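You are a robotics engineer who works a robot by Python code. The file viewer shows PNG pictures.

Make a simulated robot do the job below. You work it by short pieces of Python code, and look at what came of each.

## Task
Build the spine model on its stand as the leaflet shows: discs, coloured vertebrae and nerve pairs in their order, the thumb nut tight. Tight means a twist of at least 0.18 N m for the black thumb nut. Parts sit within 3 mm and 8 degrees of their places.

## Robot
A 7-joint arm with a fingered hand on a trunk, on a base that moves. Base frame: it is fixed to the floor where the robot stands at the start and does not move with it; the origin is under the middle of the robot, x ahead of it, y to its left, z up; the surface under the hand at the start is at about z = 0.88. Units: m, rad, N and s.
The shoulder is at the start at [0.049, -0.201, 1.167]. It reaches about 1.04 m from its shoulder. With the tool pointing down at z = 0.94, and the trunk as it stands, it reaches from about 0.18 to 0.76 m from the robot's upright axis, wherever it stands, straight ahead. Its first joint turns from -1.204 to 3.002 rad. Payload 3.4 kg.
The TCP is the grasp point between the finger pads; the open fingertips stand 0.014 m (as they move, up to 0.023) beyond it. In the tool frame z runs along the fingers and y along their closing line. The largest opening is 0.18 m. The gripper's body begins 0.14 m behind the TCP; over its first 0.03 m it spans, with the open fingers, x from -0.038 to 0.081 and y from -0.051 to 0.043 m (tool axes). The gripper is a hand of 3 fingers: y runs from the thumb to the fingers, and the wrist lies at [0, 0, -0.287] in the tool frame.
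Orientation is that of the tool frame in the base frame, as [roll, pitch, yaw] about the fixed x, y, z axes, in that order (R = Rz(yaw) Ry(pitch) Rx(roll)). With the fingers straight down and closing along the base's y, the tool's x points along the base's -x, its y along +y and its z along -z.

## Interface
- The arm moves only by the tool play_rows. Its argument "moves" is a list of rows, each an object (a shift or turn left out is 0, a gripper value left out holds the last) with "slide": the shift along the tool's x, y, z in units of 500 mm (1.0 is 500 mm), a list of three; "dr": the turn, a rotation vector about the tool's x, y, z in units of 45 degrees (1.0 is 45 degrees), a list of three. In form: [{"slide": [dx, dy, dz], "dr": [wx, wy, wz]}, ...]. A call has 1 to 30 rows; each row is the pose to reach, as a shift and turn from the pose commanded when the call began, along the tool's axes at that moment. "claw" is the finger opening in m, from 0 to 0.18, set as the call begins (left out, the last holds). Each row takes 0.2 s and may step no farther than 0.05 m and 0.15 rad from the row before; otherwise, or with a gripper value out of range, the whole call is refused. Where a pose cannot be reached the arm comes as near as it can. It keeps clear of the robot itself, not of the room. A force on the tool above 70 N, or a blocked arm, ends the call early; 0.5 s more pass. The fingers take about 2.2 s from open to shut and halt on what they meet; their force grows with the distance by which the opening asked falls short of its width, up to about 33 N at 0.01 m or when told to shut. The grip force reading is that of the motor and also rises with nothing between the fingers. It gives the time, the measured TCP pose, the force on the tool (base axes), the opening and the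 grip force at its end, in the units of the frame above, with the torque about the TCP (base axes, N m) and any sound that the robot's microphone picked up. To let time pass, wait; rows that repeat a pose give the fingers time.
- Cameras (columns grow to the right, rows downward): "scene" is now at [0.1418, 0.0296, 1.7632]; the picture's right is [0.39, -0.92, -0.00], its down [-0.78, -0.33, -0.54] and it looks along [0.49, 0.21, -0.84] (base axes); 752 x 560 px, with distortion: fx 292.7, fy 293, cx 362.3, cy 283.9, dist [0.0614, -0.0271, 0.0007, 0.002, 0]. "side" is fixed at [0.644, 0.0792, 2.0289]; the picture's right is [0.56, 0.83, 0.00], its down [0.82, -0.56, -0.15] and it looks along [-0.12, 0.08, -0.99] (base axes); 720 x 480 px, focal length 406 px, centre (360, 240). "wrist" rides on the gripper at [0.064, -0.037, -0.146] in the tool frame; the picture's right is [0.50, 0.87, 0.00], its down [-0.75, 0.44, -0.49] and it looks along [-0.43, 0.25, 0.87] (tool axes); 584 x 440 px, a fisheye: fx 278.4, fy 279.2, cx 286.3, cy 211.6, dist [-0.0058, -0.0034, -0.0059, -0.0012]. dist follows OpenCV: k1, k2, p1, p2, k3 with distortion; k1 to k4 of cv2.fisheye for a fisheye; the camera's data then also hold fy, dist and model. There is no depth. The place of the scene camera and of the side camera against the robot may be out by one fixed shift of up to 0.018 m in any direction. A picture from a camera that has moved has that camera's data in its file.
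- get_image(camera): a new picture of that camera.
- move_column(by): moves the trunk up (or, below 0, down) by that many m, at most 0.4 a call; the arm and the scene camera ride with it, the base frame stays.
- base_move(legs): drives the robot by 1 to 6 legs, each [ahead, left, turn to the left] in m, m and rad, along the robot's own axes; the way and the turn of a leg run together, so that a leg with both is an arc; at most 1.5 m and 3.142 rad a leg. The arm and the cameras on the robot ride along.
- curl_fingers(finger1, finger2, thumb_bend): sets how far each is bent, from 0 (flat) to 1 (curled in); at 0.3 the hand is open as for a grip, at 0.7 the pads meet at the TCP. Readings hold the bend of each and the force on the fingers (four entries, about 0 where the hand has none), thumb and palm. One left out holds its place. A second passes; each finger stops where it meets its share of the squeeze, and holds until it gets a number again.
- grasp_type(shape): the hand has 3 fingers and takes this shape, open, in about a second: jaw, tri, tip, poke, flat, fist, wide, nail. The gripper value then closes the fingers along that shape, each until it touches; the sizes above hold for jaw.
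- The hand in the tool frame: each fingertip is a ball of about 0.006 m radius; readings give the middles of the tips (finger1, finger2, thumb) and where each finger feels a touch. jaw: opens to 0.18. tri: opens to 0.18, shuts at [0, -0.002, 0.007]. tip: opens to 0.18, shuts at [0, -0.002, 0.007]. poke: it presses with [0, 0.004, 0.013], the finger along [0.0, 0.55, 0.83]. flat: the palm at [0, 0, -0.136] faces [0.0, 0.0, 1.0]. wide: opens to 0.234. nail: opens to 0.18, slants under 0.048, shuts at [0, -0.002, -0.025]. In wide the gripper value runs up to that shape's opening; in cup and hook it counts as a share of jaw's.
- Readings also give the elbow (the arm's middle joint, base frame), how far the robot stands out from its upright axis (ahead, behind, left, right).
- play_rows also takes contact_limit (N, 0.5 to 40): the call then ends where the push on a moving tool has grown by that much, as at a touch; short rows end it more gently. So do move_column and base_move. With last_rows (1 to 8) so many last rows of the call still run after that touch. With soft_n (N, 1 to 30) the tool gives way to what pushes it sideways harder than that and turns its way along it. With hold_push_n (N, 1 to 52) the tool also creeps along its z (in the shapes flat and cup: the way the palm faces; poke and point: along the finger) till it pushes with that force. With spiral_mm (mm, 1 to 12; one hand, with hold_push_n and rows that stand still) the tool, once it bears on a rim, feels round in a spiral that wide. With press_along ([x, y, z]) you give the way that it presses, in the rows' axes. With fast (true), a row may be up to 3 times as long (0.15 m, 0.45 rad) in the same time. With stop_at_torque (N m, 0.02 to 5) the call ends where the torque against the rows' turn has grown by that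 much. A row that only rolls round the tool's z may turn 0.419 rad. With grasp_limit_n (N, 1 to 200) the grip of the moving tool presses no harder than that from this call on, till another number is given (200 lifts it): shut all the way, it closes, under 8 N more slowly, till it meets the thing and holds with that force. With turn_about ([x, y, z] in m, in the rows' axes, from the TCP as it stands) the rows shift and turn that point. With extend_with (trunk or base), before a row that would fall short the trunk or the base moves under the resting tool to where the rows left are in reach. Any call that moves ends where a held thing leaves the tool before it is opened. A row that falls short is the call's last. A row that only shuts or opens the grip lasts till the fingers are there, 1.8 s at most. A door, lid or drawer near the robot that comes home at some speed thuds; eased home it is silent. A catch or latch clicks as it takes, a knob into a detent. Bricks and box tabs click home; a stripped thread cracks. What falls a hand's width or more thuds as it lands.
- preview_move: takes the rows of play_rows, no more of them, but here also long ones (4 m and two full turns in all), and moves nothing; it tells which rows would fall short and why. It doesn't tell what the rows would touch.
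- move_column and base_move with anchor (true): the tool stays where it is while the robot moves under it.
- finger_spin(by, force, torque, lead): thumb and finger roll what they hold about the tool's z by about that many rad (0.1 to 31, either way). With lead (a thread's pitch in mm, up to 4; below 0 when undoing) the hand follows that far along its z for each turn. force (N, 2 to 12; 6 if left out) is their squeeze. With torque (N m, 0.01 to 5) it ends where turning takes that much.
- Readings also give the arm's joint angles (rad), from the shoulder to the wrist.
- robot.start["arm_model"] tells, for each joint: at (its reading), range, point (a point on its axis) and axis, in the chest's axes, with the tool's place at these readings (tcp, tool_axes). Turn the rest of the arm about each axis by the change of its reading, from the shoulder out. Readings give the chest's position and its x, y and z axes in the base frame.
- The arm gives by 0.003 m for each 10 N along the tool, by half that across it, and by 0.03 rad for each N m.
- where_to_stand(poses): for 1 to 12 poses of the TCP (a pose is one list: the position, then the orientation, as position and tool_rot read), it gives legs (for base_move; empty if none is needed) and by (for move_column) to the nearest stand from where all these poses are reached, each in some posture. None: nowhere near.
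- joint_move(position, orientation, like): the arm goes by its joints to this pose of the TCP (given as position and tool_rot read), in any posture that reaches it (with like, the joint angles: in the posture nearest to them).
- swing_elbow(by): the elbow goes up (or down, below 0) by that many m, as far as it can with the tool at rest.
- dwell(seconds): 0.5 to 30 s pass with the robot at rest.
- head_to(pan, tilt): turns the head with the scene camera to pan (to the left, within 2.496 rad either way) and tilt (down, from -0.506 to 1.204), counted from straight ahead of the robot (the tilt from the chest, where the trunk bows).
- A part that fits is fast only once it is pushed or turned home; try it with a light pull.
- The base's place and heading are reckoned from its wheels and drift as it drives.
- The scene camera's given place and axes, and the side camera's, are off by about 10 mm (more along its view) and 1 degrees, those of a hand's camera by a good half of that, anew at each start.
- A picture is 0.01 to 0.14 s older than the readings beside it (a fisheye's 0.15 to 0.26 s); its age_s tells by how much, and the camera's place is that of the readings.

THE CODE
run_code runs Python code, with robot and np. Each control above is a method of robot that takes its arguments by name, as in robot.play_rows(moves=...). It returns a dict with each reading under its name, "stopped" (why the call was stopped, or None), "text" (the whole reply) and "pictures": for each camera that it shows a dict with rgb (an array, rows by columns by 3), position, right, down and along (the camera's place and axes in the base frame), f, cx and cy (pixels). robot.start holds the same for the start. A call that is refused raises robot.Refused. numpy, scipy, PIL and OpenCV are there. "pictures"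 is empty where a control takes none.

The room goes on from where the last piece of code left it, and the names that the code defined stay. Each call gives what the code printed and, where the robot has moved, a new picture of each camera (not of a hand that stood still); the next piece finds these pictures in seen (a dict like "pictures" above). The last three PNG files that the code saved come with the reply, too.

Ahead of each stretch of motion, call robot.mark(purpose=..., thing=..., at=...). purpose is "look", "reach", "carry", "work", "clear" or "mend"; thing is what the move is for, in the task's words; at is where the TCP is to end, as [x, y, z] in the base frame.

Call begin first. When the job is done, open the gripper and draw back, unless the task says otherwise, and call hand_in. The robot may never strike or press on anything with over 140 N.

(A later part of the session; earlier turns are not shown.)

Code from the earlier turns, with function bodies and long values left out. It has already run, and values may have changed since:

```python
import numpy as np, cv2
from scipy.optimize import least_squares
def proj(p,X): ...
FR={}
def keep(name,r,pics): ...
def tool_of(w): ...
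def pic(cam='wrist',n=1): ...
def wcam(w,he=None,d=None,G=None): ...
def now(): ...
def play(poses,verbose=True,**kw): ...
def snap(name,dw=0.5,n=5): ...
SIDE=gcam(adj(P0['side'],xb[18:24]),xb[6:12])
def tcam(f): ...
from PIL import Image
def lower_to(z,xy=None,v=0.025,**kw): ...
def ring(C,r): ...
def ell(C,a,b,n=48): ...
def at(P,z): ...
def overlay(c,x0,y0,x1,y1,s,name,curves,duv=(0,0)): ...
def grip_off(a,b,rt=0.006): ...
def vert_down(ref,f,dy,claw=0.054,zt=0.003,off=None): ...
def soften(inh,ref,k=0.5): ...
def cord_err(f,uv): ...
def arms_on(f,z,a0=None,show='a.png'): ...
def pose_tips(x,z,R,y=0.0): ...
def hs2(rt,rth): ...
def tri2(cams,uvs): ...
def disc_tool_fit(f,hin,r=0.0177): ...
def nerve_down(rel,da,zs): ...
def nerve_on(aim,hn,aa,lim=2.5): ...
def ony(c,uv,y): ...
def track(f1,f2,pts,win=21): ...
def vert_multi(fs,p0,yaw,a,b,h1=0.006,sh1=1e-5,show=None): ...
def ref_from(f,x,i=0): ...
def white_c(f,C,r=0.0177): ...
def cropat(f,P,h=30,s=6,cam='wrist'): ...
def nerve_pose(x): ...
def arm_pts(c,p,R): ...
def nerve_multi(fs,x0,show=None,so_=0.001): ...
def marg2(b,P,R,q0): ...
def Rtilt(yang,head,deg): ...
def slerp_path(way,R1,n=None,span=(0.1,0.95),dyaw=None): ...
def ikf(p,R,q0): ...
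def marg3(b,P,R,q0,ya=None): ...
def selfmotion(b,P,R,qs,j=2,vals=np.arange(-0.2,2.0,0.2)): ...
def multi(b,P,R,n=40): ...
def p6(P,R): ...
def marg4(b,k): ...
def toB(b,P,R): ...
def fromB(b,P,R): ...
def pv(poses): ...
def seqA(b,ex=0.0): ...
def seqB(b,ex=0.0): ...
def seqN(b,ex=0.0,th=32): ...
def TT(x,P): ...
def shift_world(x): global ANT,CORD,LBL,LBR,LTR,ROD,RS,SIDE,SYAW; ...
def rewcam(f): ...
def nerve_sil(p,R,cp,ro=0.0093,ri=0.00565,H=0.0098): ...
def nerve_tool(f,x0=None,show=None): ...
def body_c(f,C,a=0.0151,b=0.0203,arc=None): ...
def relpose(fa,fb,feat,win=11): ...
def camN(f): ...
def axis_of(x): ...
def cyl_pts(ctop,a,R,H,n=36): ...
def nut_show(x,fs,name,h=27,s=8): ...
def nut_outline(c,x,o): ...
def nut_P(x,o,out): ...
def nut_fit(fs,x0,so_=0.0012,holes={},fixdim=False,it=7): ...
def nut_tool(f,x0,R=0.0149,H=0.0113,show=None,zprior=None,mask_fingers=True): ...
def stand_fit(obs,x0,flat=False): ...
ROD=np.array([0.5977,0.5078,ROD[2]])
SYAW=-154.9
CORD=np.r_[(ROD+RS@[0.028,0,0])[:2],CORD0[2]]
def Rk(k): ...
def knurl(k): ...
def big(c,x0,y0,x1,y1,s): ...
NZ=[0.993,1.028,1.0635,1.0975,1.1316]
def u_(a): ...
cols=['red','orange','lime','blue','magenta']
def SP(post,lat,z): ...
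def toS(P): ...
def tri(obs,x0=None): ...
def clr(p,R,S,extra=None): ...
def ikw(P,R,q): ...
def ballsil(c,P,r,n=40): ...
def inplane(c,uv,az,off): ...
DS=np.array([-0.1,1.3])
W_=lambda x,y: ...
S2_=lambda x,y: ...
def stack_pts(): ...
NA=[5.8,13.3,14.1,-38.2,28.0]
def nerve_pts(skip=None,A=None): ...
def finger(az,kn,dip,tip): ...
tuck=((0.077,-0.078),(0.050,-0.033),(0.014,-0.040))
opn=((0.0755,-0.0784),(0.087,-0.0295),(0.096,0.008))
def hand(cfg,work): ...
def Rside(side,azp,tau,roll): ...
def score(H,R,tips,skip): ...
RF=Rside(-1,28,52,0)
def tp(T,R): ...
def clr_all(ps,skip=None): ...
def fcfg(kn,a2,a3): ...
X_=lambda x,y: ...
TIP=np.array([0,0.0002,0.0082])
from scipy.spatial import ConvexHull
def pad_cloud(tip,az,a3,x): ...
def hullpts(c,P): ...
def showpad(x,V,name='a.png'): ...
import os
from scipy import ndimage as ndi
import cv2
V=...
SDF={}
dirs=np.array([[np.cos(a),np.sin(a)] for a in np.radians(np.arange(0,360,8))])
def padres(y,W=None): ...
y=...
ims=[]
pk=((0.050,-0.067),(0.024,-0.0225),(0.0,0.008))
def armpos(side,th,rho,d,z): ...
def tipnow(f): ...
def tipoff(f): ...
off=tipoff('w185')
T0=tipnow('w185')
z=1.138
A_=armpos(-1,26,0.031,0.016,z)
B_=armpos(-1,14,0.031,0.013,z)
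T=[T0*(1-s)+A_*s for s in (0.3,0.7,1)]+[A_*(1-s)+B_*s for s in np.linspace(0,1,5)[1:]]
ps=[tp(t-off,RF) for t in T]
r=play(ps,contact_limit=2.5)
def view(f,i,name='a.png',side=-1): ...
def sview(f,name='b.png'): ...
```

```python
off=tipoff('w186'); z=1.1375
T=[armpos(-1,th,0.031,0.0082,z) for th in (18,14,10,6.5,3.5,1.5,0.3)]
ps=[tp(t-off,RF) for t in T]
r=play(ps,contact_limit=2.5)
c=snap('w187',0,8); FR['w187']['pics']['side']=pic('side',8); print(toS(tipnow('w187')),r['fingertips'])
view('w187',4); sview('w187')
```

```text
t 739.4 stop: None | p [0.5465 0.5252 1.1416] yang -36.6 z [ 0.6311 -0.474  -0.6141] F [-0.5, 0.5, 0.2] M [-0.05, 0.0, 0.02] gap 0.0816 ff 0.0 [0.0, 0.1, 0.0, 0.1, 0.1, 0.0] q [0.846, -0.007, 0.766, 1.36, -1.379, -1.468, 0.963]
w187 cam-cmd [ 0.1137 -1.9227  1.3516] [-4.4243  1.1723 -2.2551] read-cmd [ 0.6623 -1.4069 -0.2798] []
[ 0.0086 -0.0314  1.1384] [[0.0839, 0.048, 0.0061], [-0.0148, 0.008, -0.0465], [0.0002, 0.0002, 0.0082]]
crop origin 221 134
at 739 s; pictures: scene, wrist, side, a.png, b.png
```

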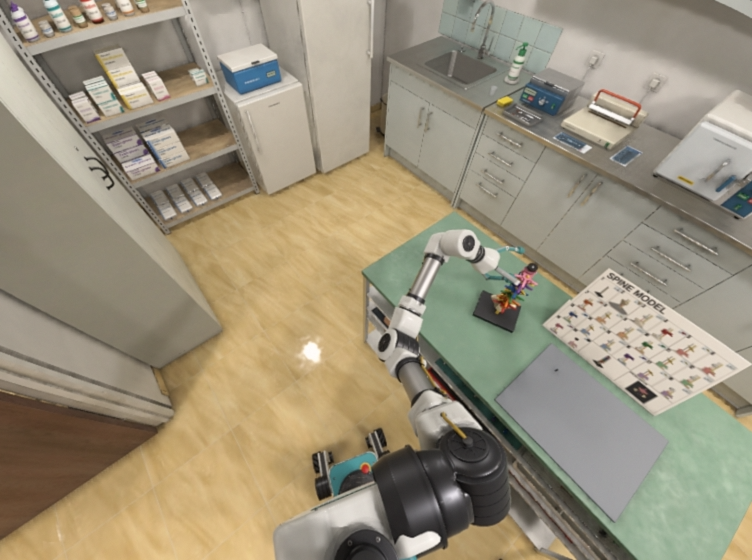

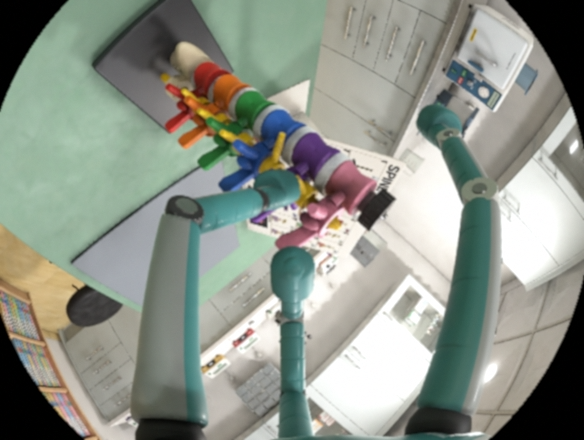

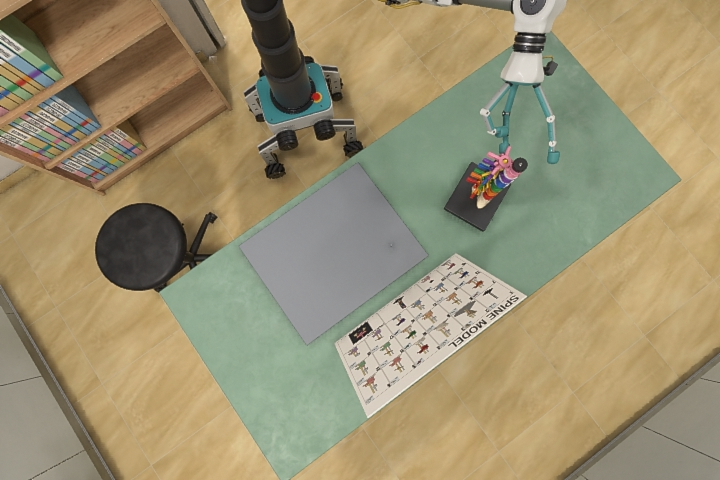

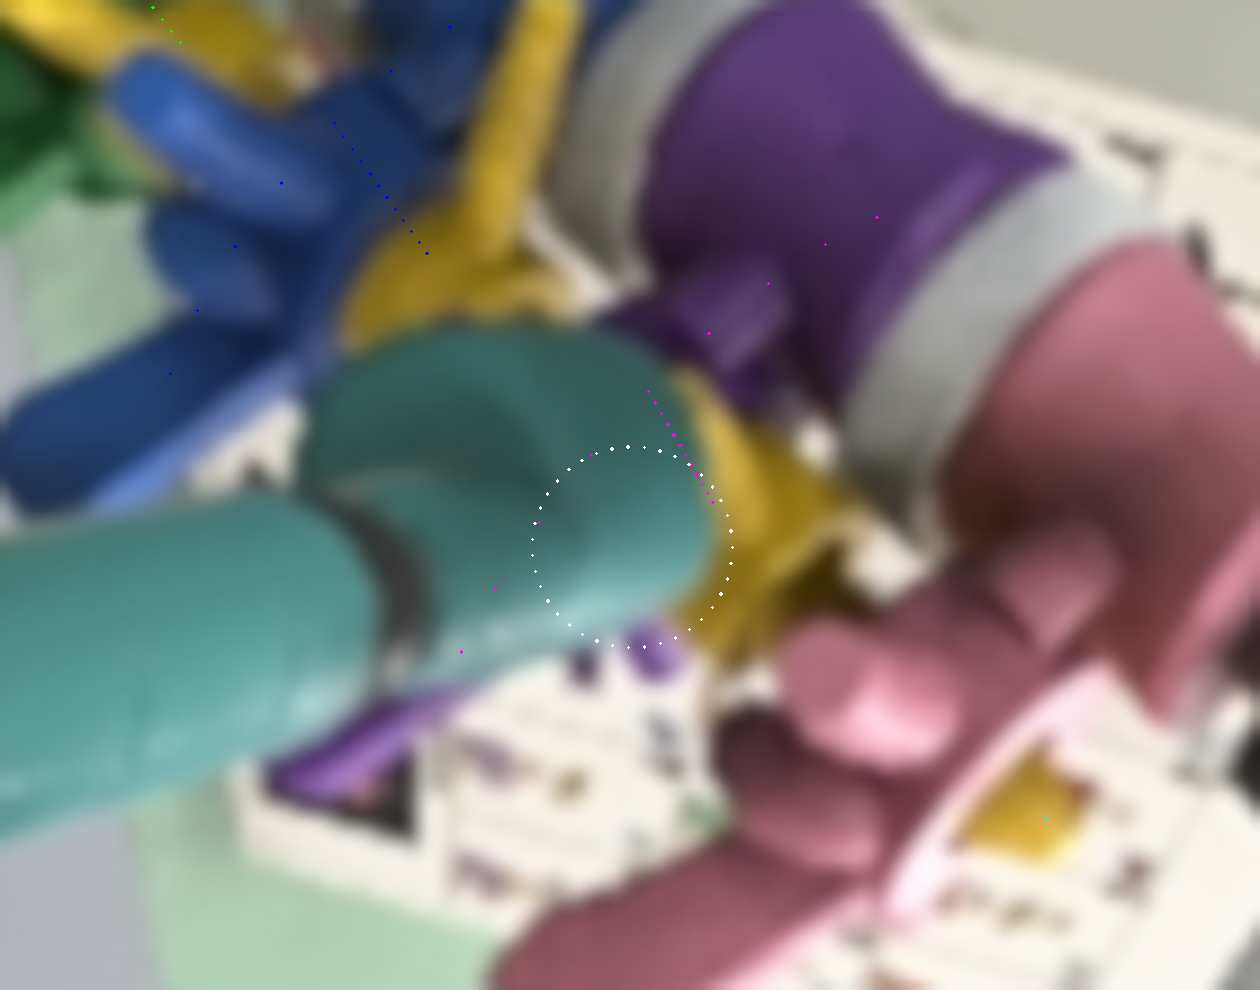

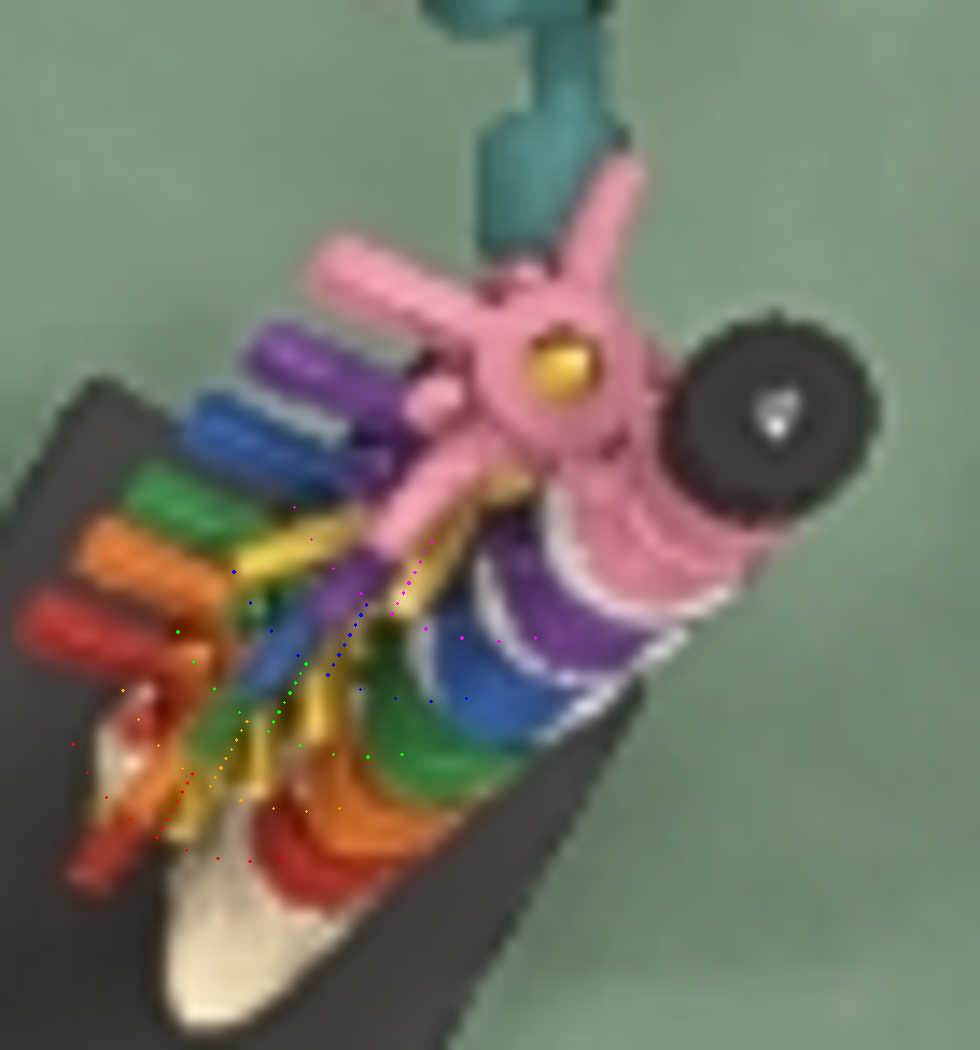

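```python
from scipy.interpolate import CubicSpline
def spl(way,n,ez=0.5):
    way=np.array(way); s=np.r_[0,np.cumsum(np.linalg.norm(np.diff(way,axis=0),axis=1))]; f=CubicSpline(s/s[-1],way,bc_type='natural')
    t=np.linspace(0,1,n+1)[1:]; return f(t*(1-ez)+ez*t*t*(3-2*t))
NA[4]=0
off=tipoff('w187'); T0=tipnow('w187'); z3=1.0641+0.004
A_=armpos(-1,14,0.031,0.0145,z3)
T=spl([T0,SP(0.020,-0.044,1.138),SP(0.031,-0.056,1.122),SP(0.034,-0.056,1.085),SP(0.029,-0.043,z3+0.0005),A_],11,0.6)
print(toS(T).round(4)); ps=[tp(t-off,RF) for t in T]; print(clr_all([tp(t,RF) for t in T][1:]),pv(ps))
robot.mark(purpose='mend',thing='third nerve pair, turned while the nut was spun',at=list(np.round(tp(armpos(-1,0,0.031,0.0085,z3),RF)[0],4)))
assert clr_all([tp(t,RF) for t in T][1:])[0]>0.003
r=play(ps)
c=snap('w188',0,8); FR['w188']['pics']['side']=pic('side',8); print(toS(tipnow('w188')),r['fingertips'])
view('w188',2); sview('w188'); view('w188',4,'c.png')
```

```text
[[ 0.0127 -0.0359  1.139 ]
 [ 0.0185 -0.0423  1.1386]
 [ 0.0248 -0.0493  1.1339]
 [ 0.0304 -0.0553  1.1237]
 [ 0.0338 -0.0589  1.1108]
 [ 0.0348 -0.059   1.0969]
 [ 0.0338 -0.0554  1.0834]
 [ 0.0313 -0.0485  1.0726]
 [ 0.0277 -0.0401  1.0677]
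 [ 0.0242 -0.0322  1.0674]
 [ 0.0216 -0.0266  1.0681]]
(0.003, array([ 0.006, -0.001,  0.006]), array([ 0.008, -0.032,  1.064])) every row is in reach
Traceback (most recent call last):
  File "code299", line 12, in <module>
    assert clr_all([tp(t,RF) for t in T][1:])[0]>0.003
           ^^^^^^^^^^^^^^^^^^^^^^^^^^^^^^^^^^^^^^^^^^^
AssertionError
at 739 s; pictures: scene, wrist, side
```

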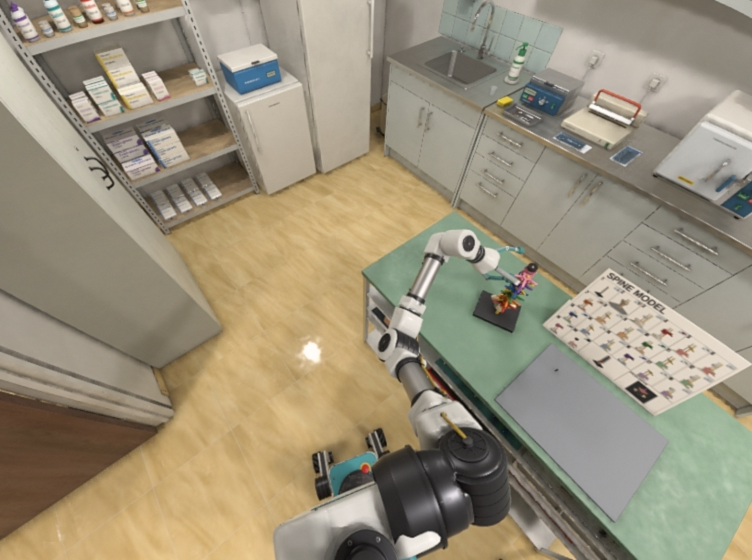

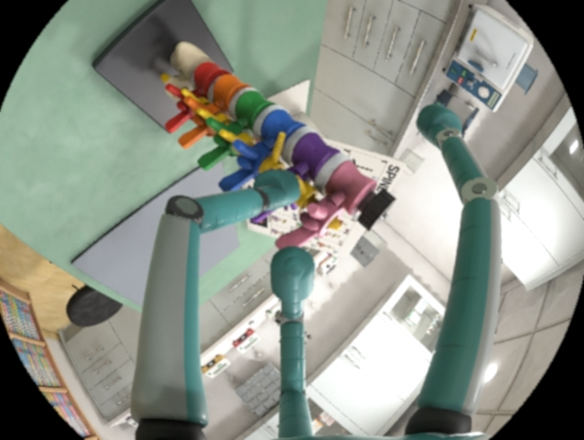

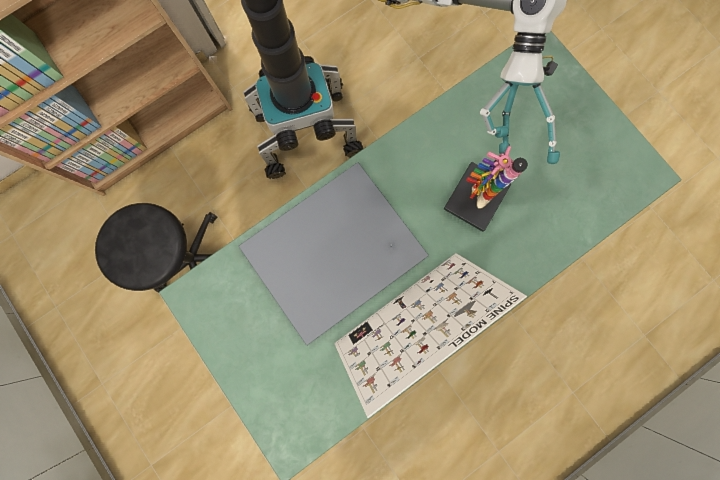

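```python
print(clr_all([tp(t,RF) for t in T][1:],2))
r=play(ps)
c=snap('w188',0,8); FR['w188']['pics']['side']=pic('side',8); print(toS(tipnow('w188')),r['fingertips'])
view('w188',2); sview('w188'); view('w188',4,'c.png')
```

```text
(0.0053, array([0.004, 0.001, 0.009]), array([ 0.   , -0.033,  1.132]))
t 742.0 stop: None | p [0.5367 0.518  1.0717] yang -36.6 z [ 0.6311 -0.474  -0.6141] F [0.3, -0.2, 0.5] M [-0.01, 0.0, 0.0] gap 0.0816 ff 0.0 [0.1, 0.0, 0.0, 0.0, 0.0, 0.0] q [0.735, -0.038, 0.789, 1.351, -1.344, -1.408, 1.063]
w188 cam-cmd [ 0.4465 -0.6961  0.9247] [-4.1646  3.1731 -1.5707] read-cmd [0.5244 1.2552 0.0721] []
[ 0.0208 -0.0275  1.0677] [[0.0839, 0.048, 0.0061], [-0.0148, 0.008, -0.0465], [0.0002, 0.0002, 0.0082]]
crop origin 235 121
crop origin 313 191
at 742 s; pictures: scene, wrist, side, a.png, b.png, c.png
```

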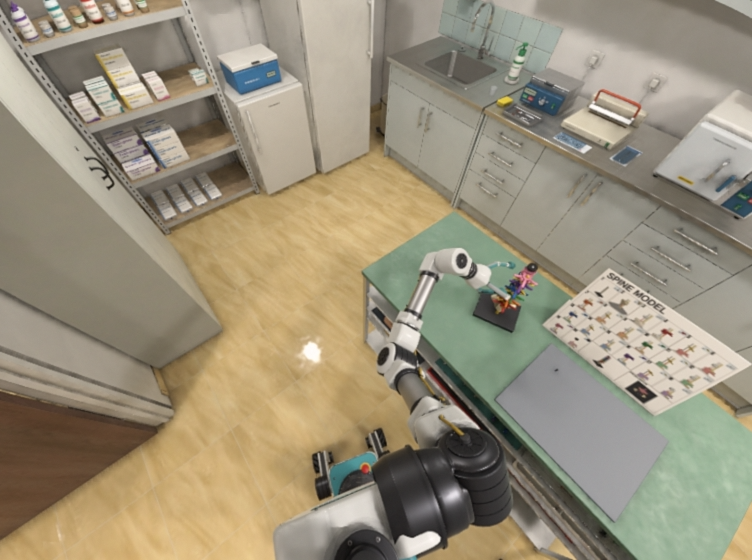

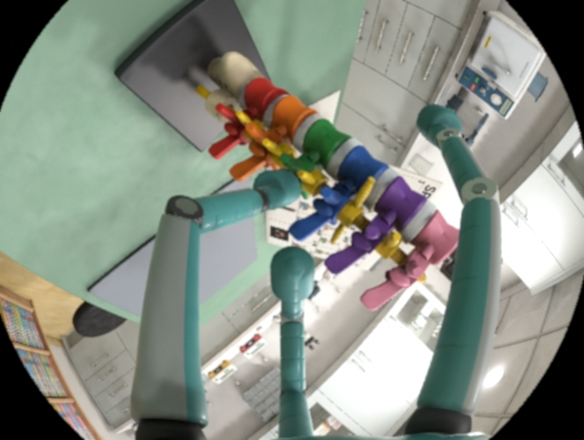

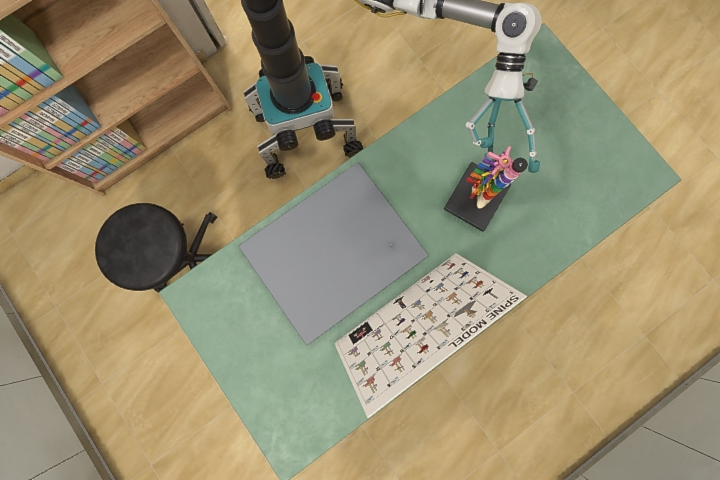

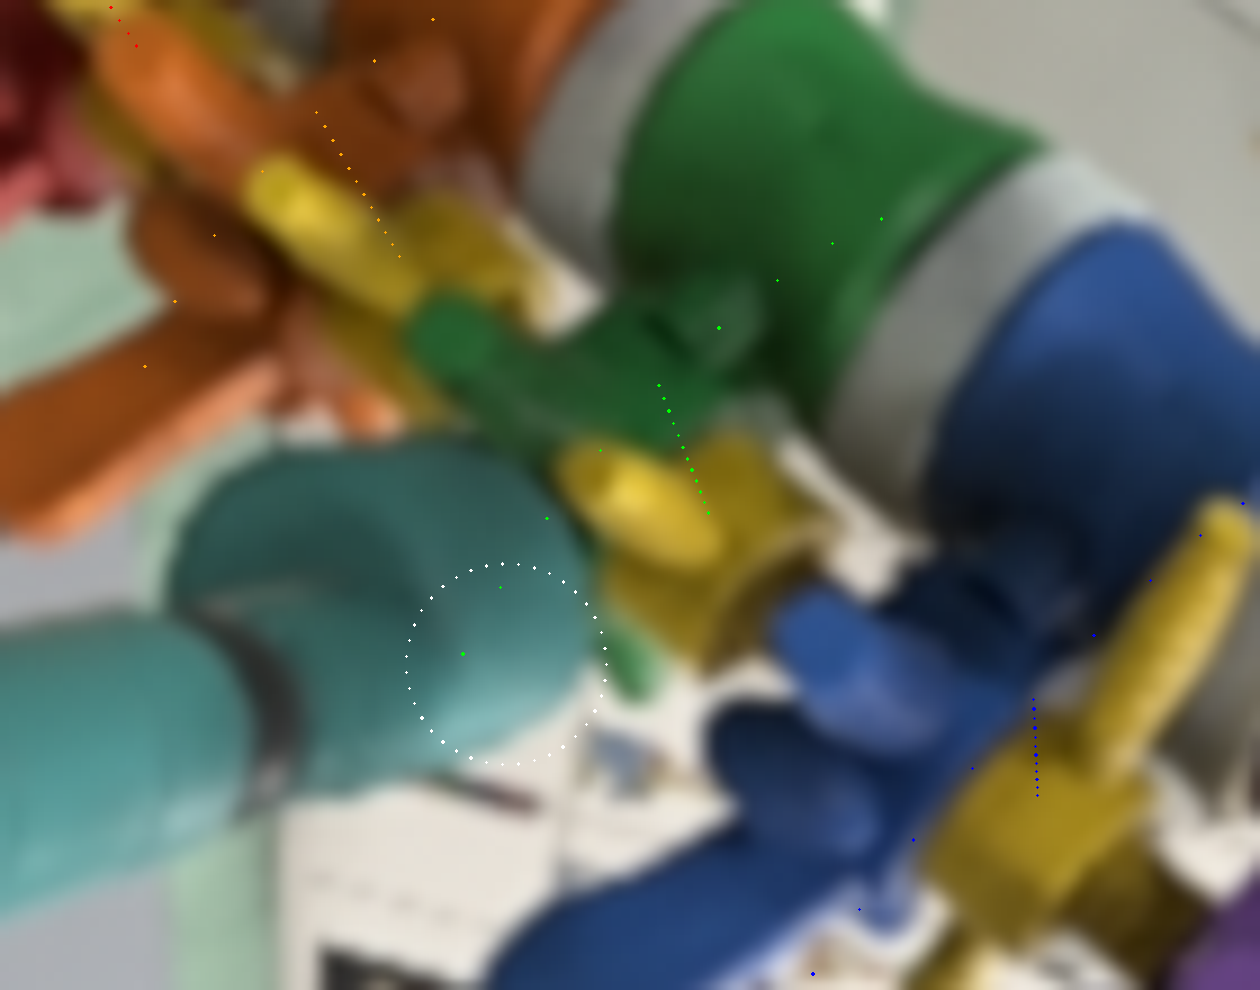

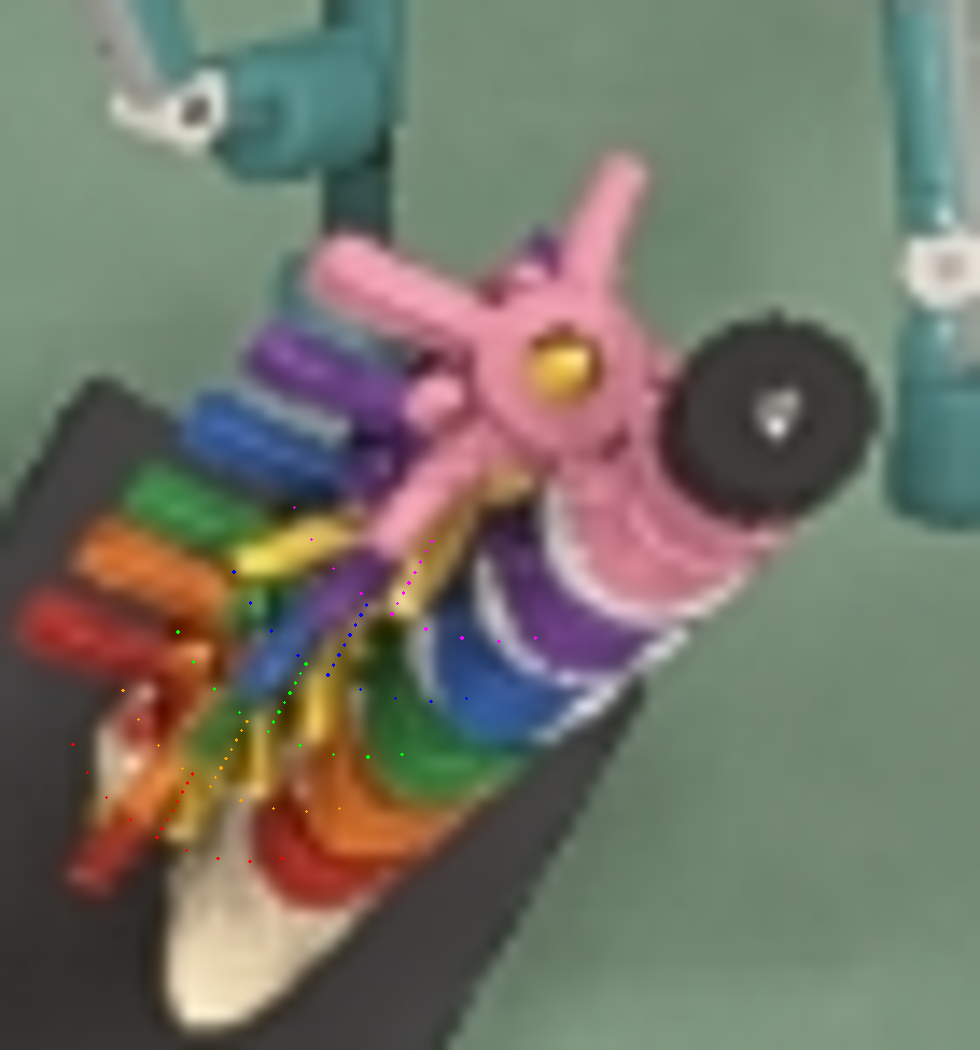

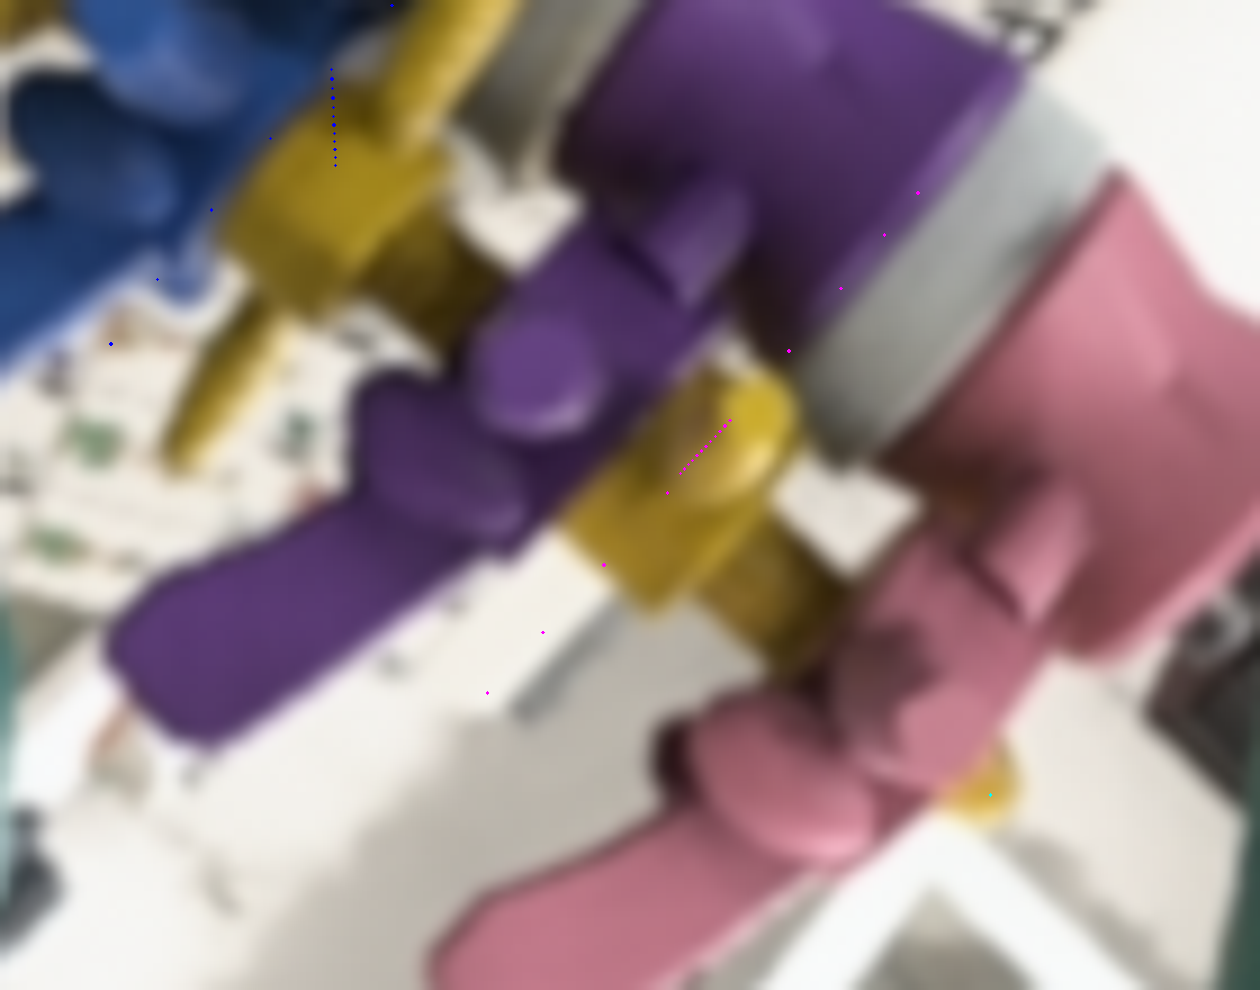

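```python
off=tipoff('w188'); T0=tipnow('w188'); z3=1.0680; z2=1.0293+0.004
T1=[armpos(-1,th,0.031,0.0098,z3) for th in (16,12,8,4.5,2,0.5,0,0)]
r=play([tp(t-off,RF) for t in T1],contact_limit=2.5)
keep('w189',r,{'wrist':pic('wrist',3)}); FR['w189']['cmd']=now(); print(toS(tipnow('w189')))
assert not r['stopped']
NA[2]=0
A_=armpos(-1,13.5,0.031,0.0145,z2)
T=spl([T1[-1],SP(0.021,-0.043,z3),SP(0.030,-0.052,z3-0.010),SP(0.031,-0.051,z2+0.008),SP(0.027,-0.039,z2),A_],9,0.6)
ps=[tp(t-off,RF) for t in T]; print(clr_all([tp(t,RF) for t in T][1:],1))
robot.mark(purpose='mend',thing='second nerve pair, turned while the nut was spun',at=list(np.round(tp(armpos(-1,0,0.031,0.0098,z2),RF)[0],4)))
r=play(ps)
c=snap('w190',0,8); FR['w190']['pics']['side']=pic('side',8); print(toS(tipnow('w190')),r['fingertips'])
view('w190',1); sview('w190'); view('w190',2,'c.png')
```

```text
t 743.8 stop: None | p [0.5441 0.5253 1.0707] yang -36.6 z [ 0.6311 -0.474  -0.6141] F [0.3, 0.5, 0.1] M [0.04, -0.01, 0.0] gap 0.0816 ff 0.0 [0.0, 0.0, 0.0, 0.1, 0.0, 0.0] q [0.752, -0.019, 0.787, 1.304, -1.346, -1.407, 1.084]
[ 0.0098 -0.0314  1.0669]
(0.0047, array([0.004, 0.001, 0.009]), array([ 0.   , -0.033,  1.064]))
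t 746.1 stop: None | p [0.5372 0.5149 1.0383] yang -36.6 z [ 0.6311 -0.474  -0.6141] F [-0.8, 0.4, -0.1] M [-0.01, 0.04, -0.02] gap 0.0816 ff 0.1 [0.1, 0.1, 0.0, 0.0, 0.0, 0.1] q [0.691, -0.038, 0.798, 1.314, -1.328, -1.375, 1.126]
w190 cam-cmd [ 1.3477 -1.3426  1.8344] [-4.7323  2.1727 -1.2296] read-cmd [ 1.2188 -0.8817  1.0337] []
[ 0.0208 -0.0258  1.0342] [[0.0839, 0.048, 0.0061], [-0.0148, 0.008, -0.0465], [0.0002, 0.0002, 0.0082]]
crop origin 232 118
crop origin 272 153
at 746 s; pictures: scene, wrist, side, a.png, b.png, c.png
```

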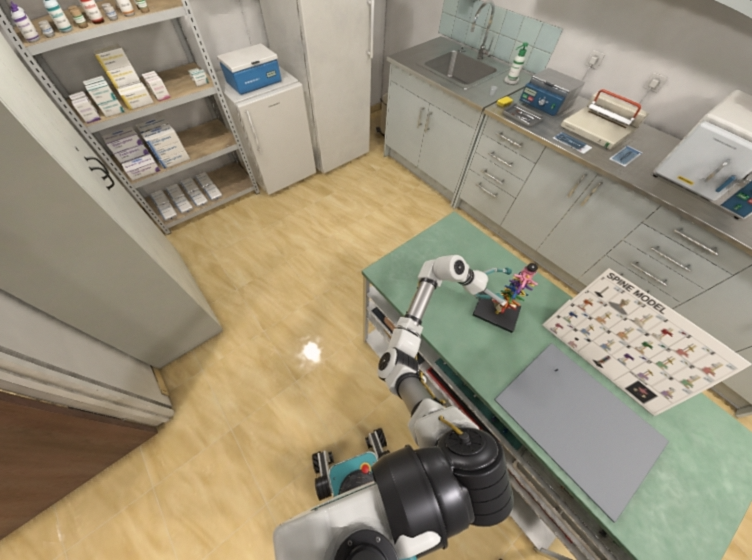

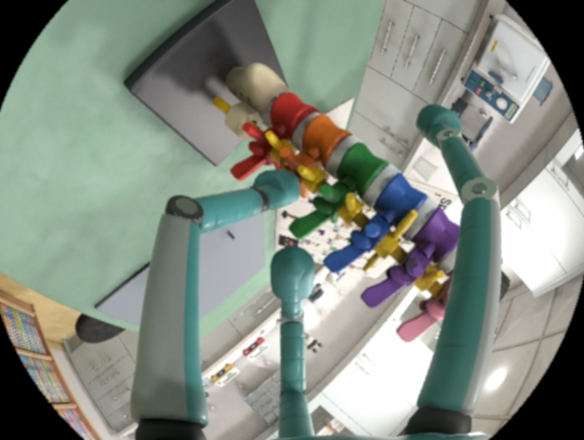

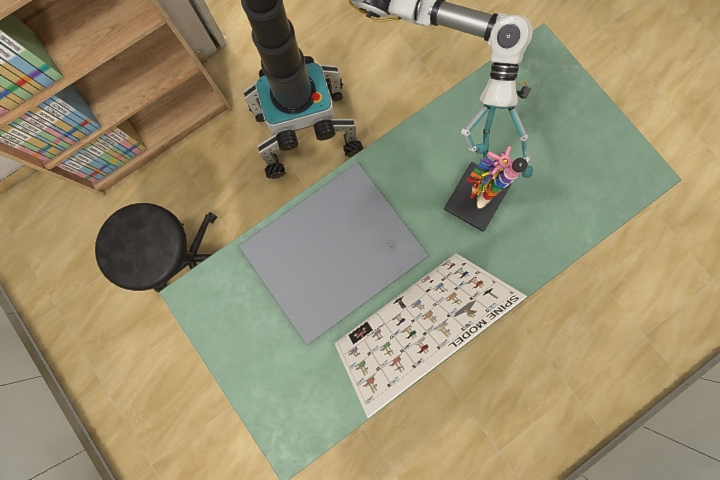

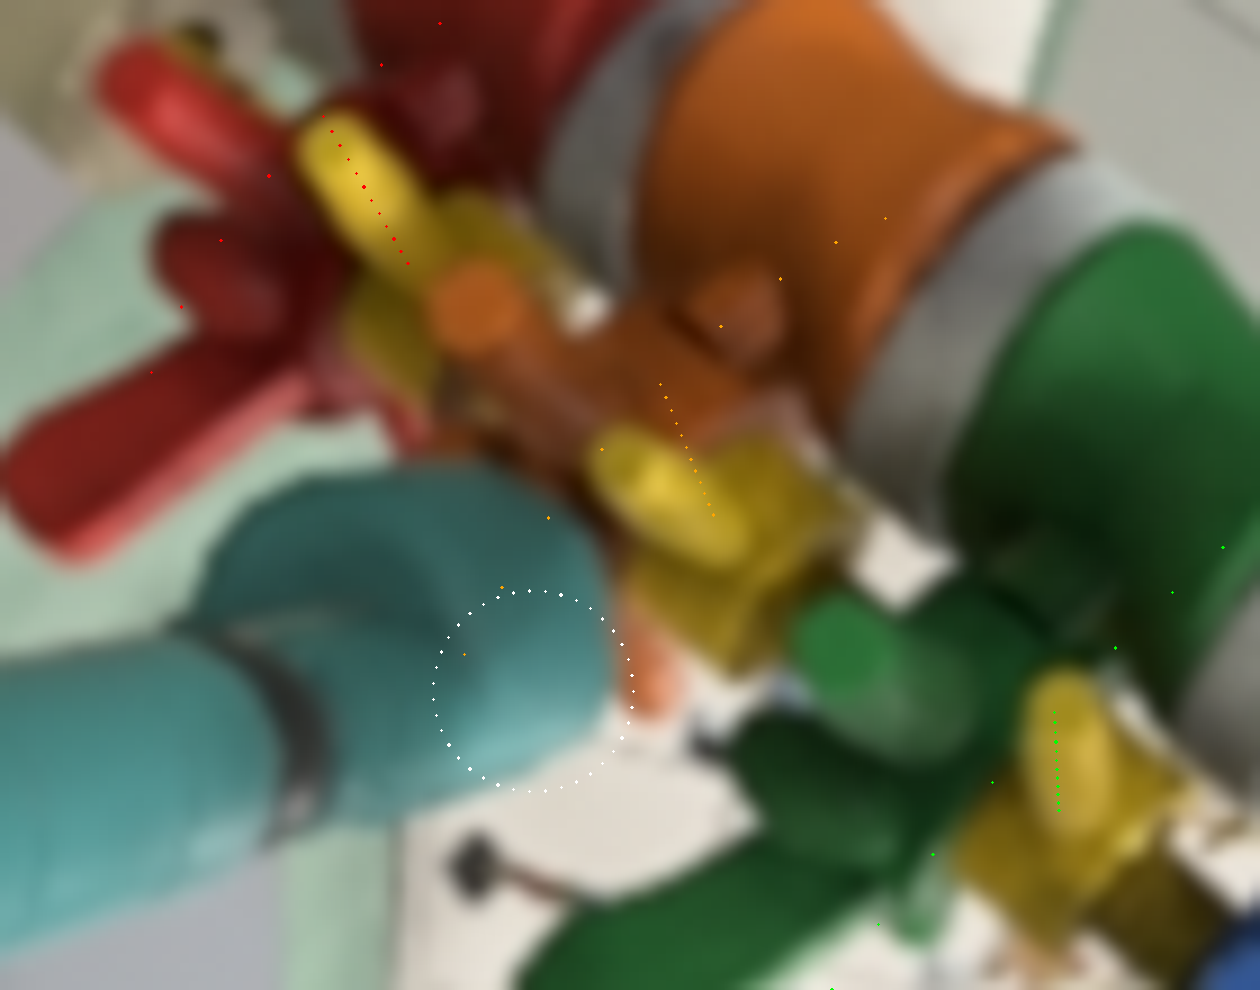

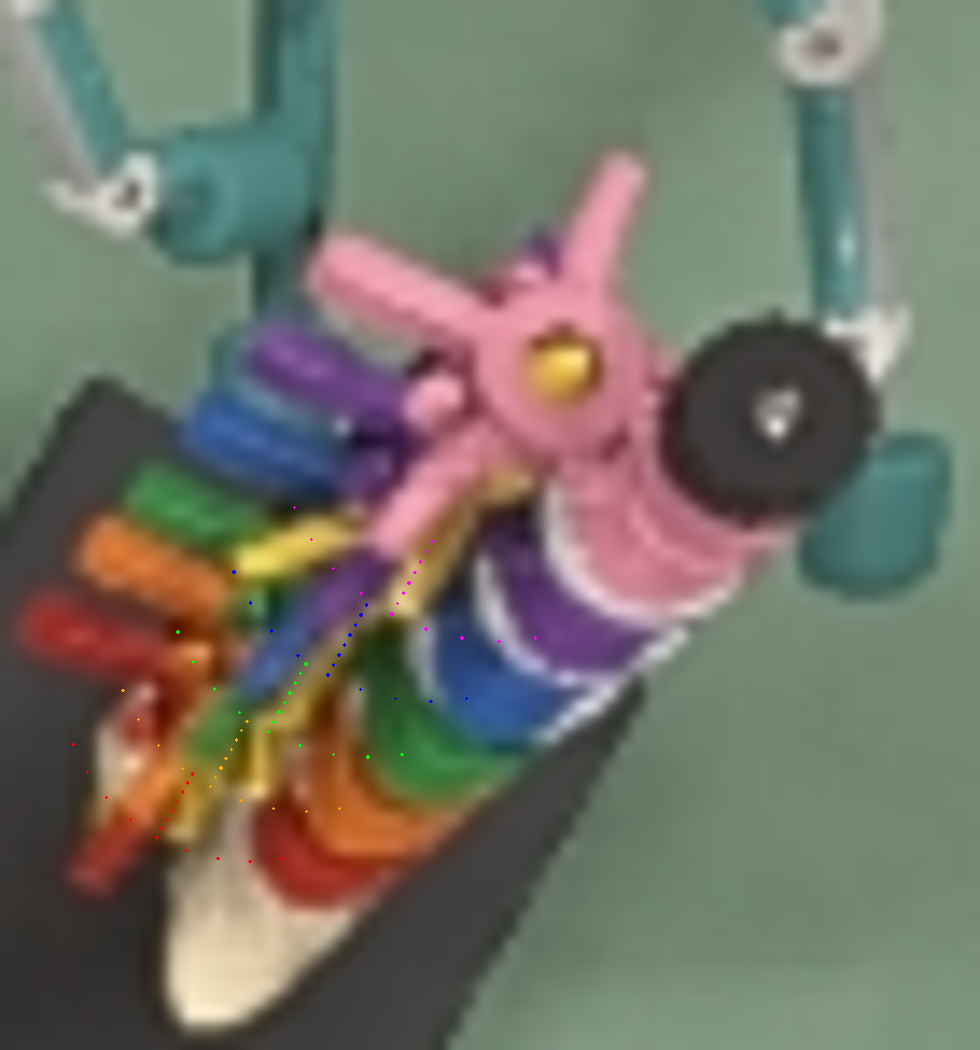

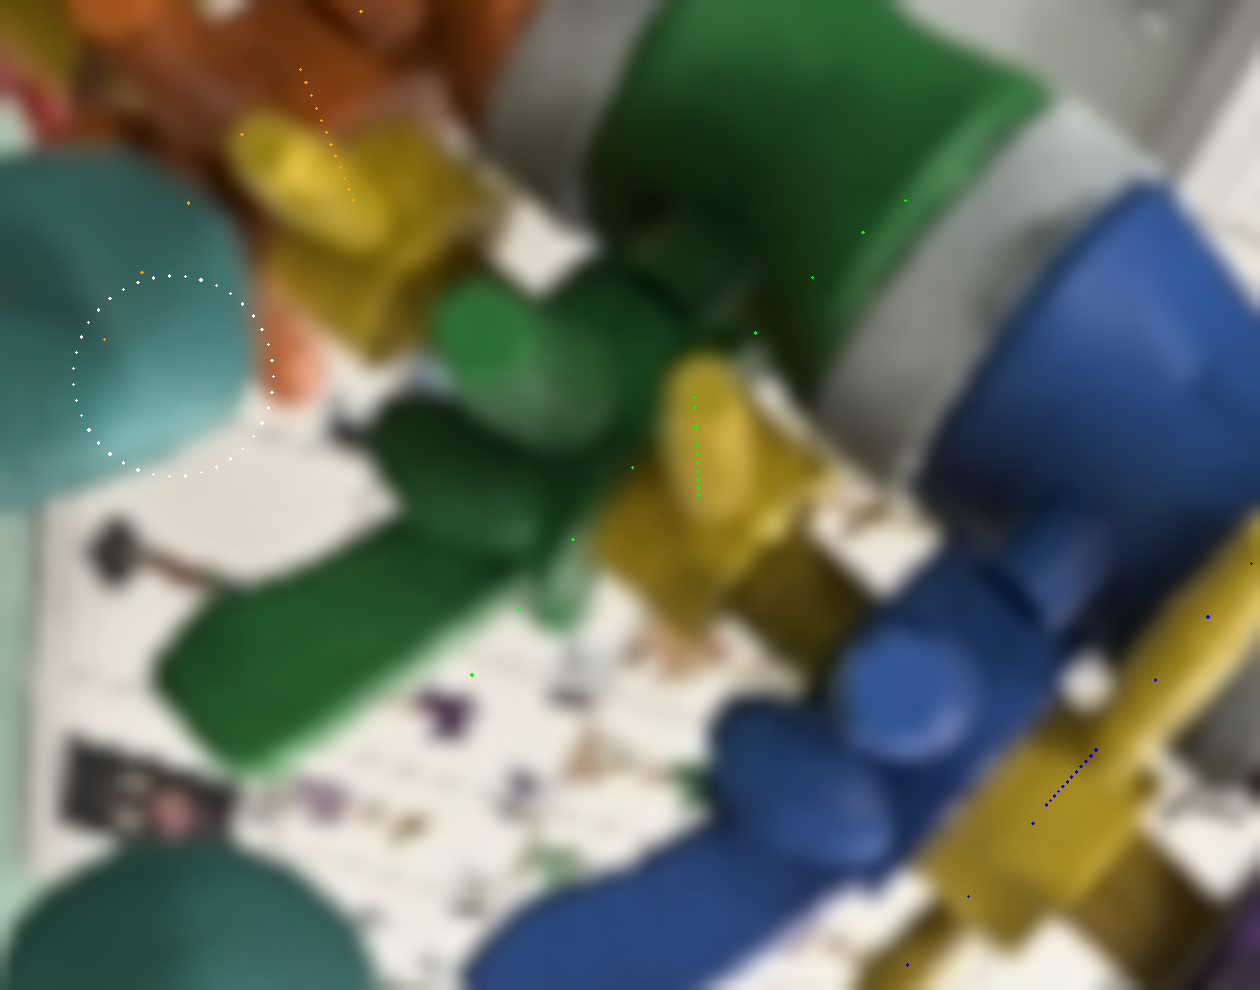

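```python
off=tipoff('w190'); z2=1.0332
T1=[armpos(-1,th,0.031,0.0098,z2) for th in (15,11,7,4,1.8,0.3,-0.3,-0.3)]
r=play([tp(t-off,RF) for t in T1],contact_limit=2.5)
keep('w191',r,{'wrist':pic('wrist',3)}); FR['w191']['cmd']=now(); print(toS(tipnow('w191')))
assert not r['stopped']
NA[1]=0
T=spl([T1[-1],SP(0.020,-0.041,z2),SP(0.031,-0.053,z2)],4,0.6)
r=play([tp(t-off,RF) for t in T])
c=snap('w192',0,10); FR['w192']['pics']['side']=pic('side',10); FR['w192']['pics']['scene']=pic('scene',10); print(toS(tipnow('w192')),r['fingertips'])
view('w192',1); sview('w192'); view('w192',0,'c.png')
```

```text
t 747.9 stop: None | p [0.5428 0.5249 1.035 ] yang -36.6 z [ 0.6311 -0.474  -0.6141] F [-0.1, -0.2, -0.3] M [-0.01, 0.02, -0.02] gap 0.0816 ff 0.1 [0.0, 0.1, 0.0, 0.1, 0.0, 0.0] q [0.709, -0.019, 0.792, 1.26, -1.332, -1.374, 1.155]
[ 0.0094 -0.0308  1.0323]
t 749.3 stop: None | p [0.5159 0.5354 1.036 ] yang -36.6 z [ 0.6311 -0.474  -0.6141] F [0.5, 1.1, -0.7] M [-0.01, 0.02, 0.05] gap 0.0816 ff 0.1 [0.0, 0.0, 0.1, 0.0, 0.1, 0.1] q [0.691, -0.077, 0.771, 1.312, -1.354, -1.401, 1.162]
w192 cam-cmd [-0.0824 -2.8924  2.0274] [-5.0572  1.7249 -0.0988] read-cmd [ 0.7091 -0.6932 -0.249 ] []
[ 0.0329 -0.0522  1.0334] [[0.0839, 0.048, 0.0061], [-0.0148, 0.008, -0.0465], [0.0002, 0.0002, 0.0082]]
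crop origin 250 121
crop origin 218 94
at 749 s; pictures: scene, wrist, side, a.png, b.png, c.png
```

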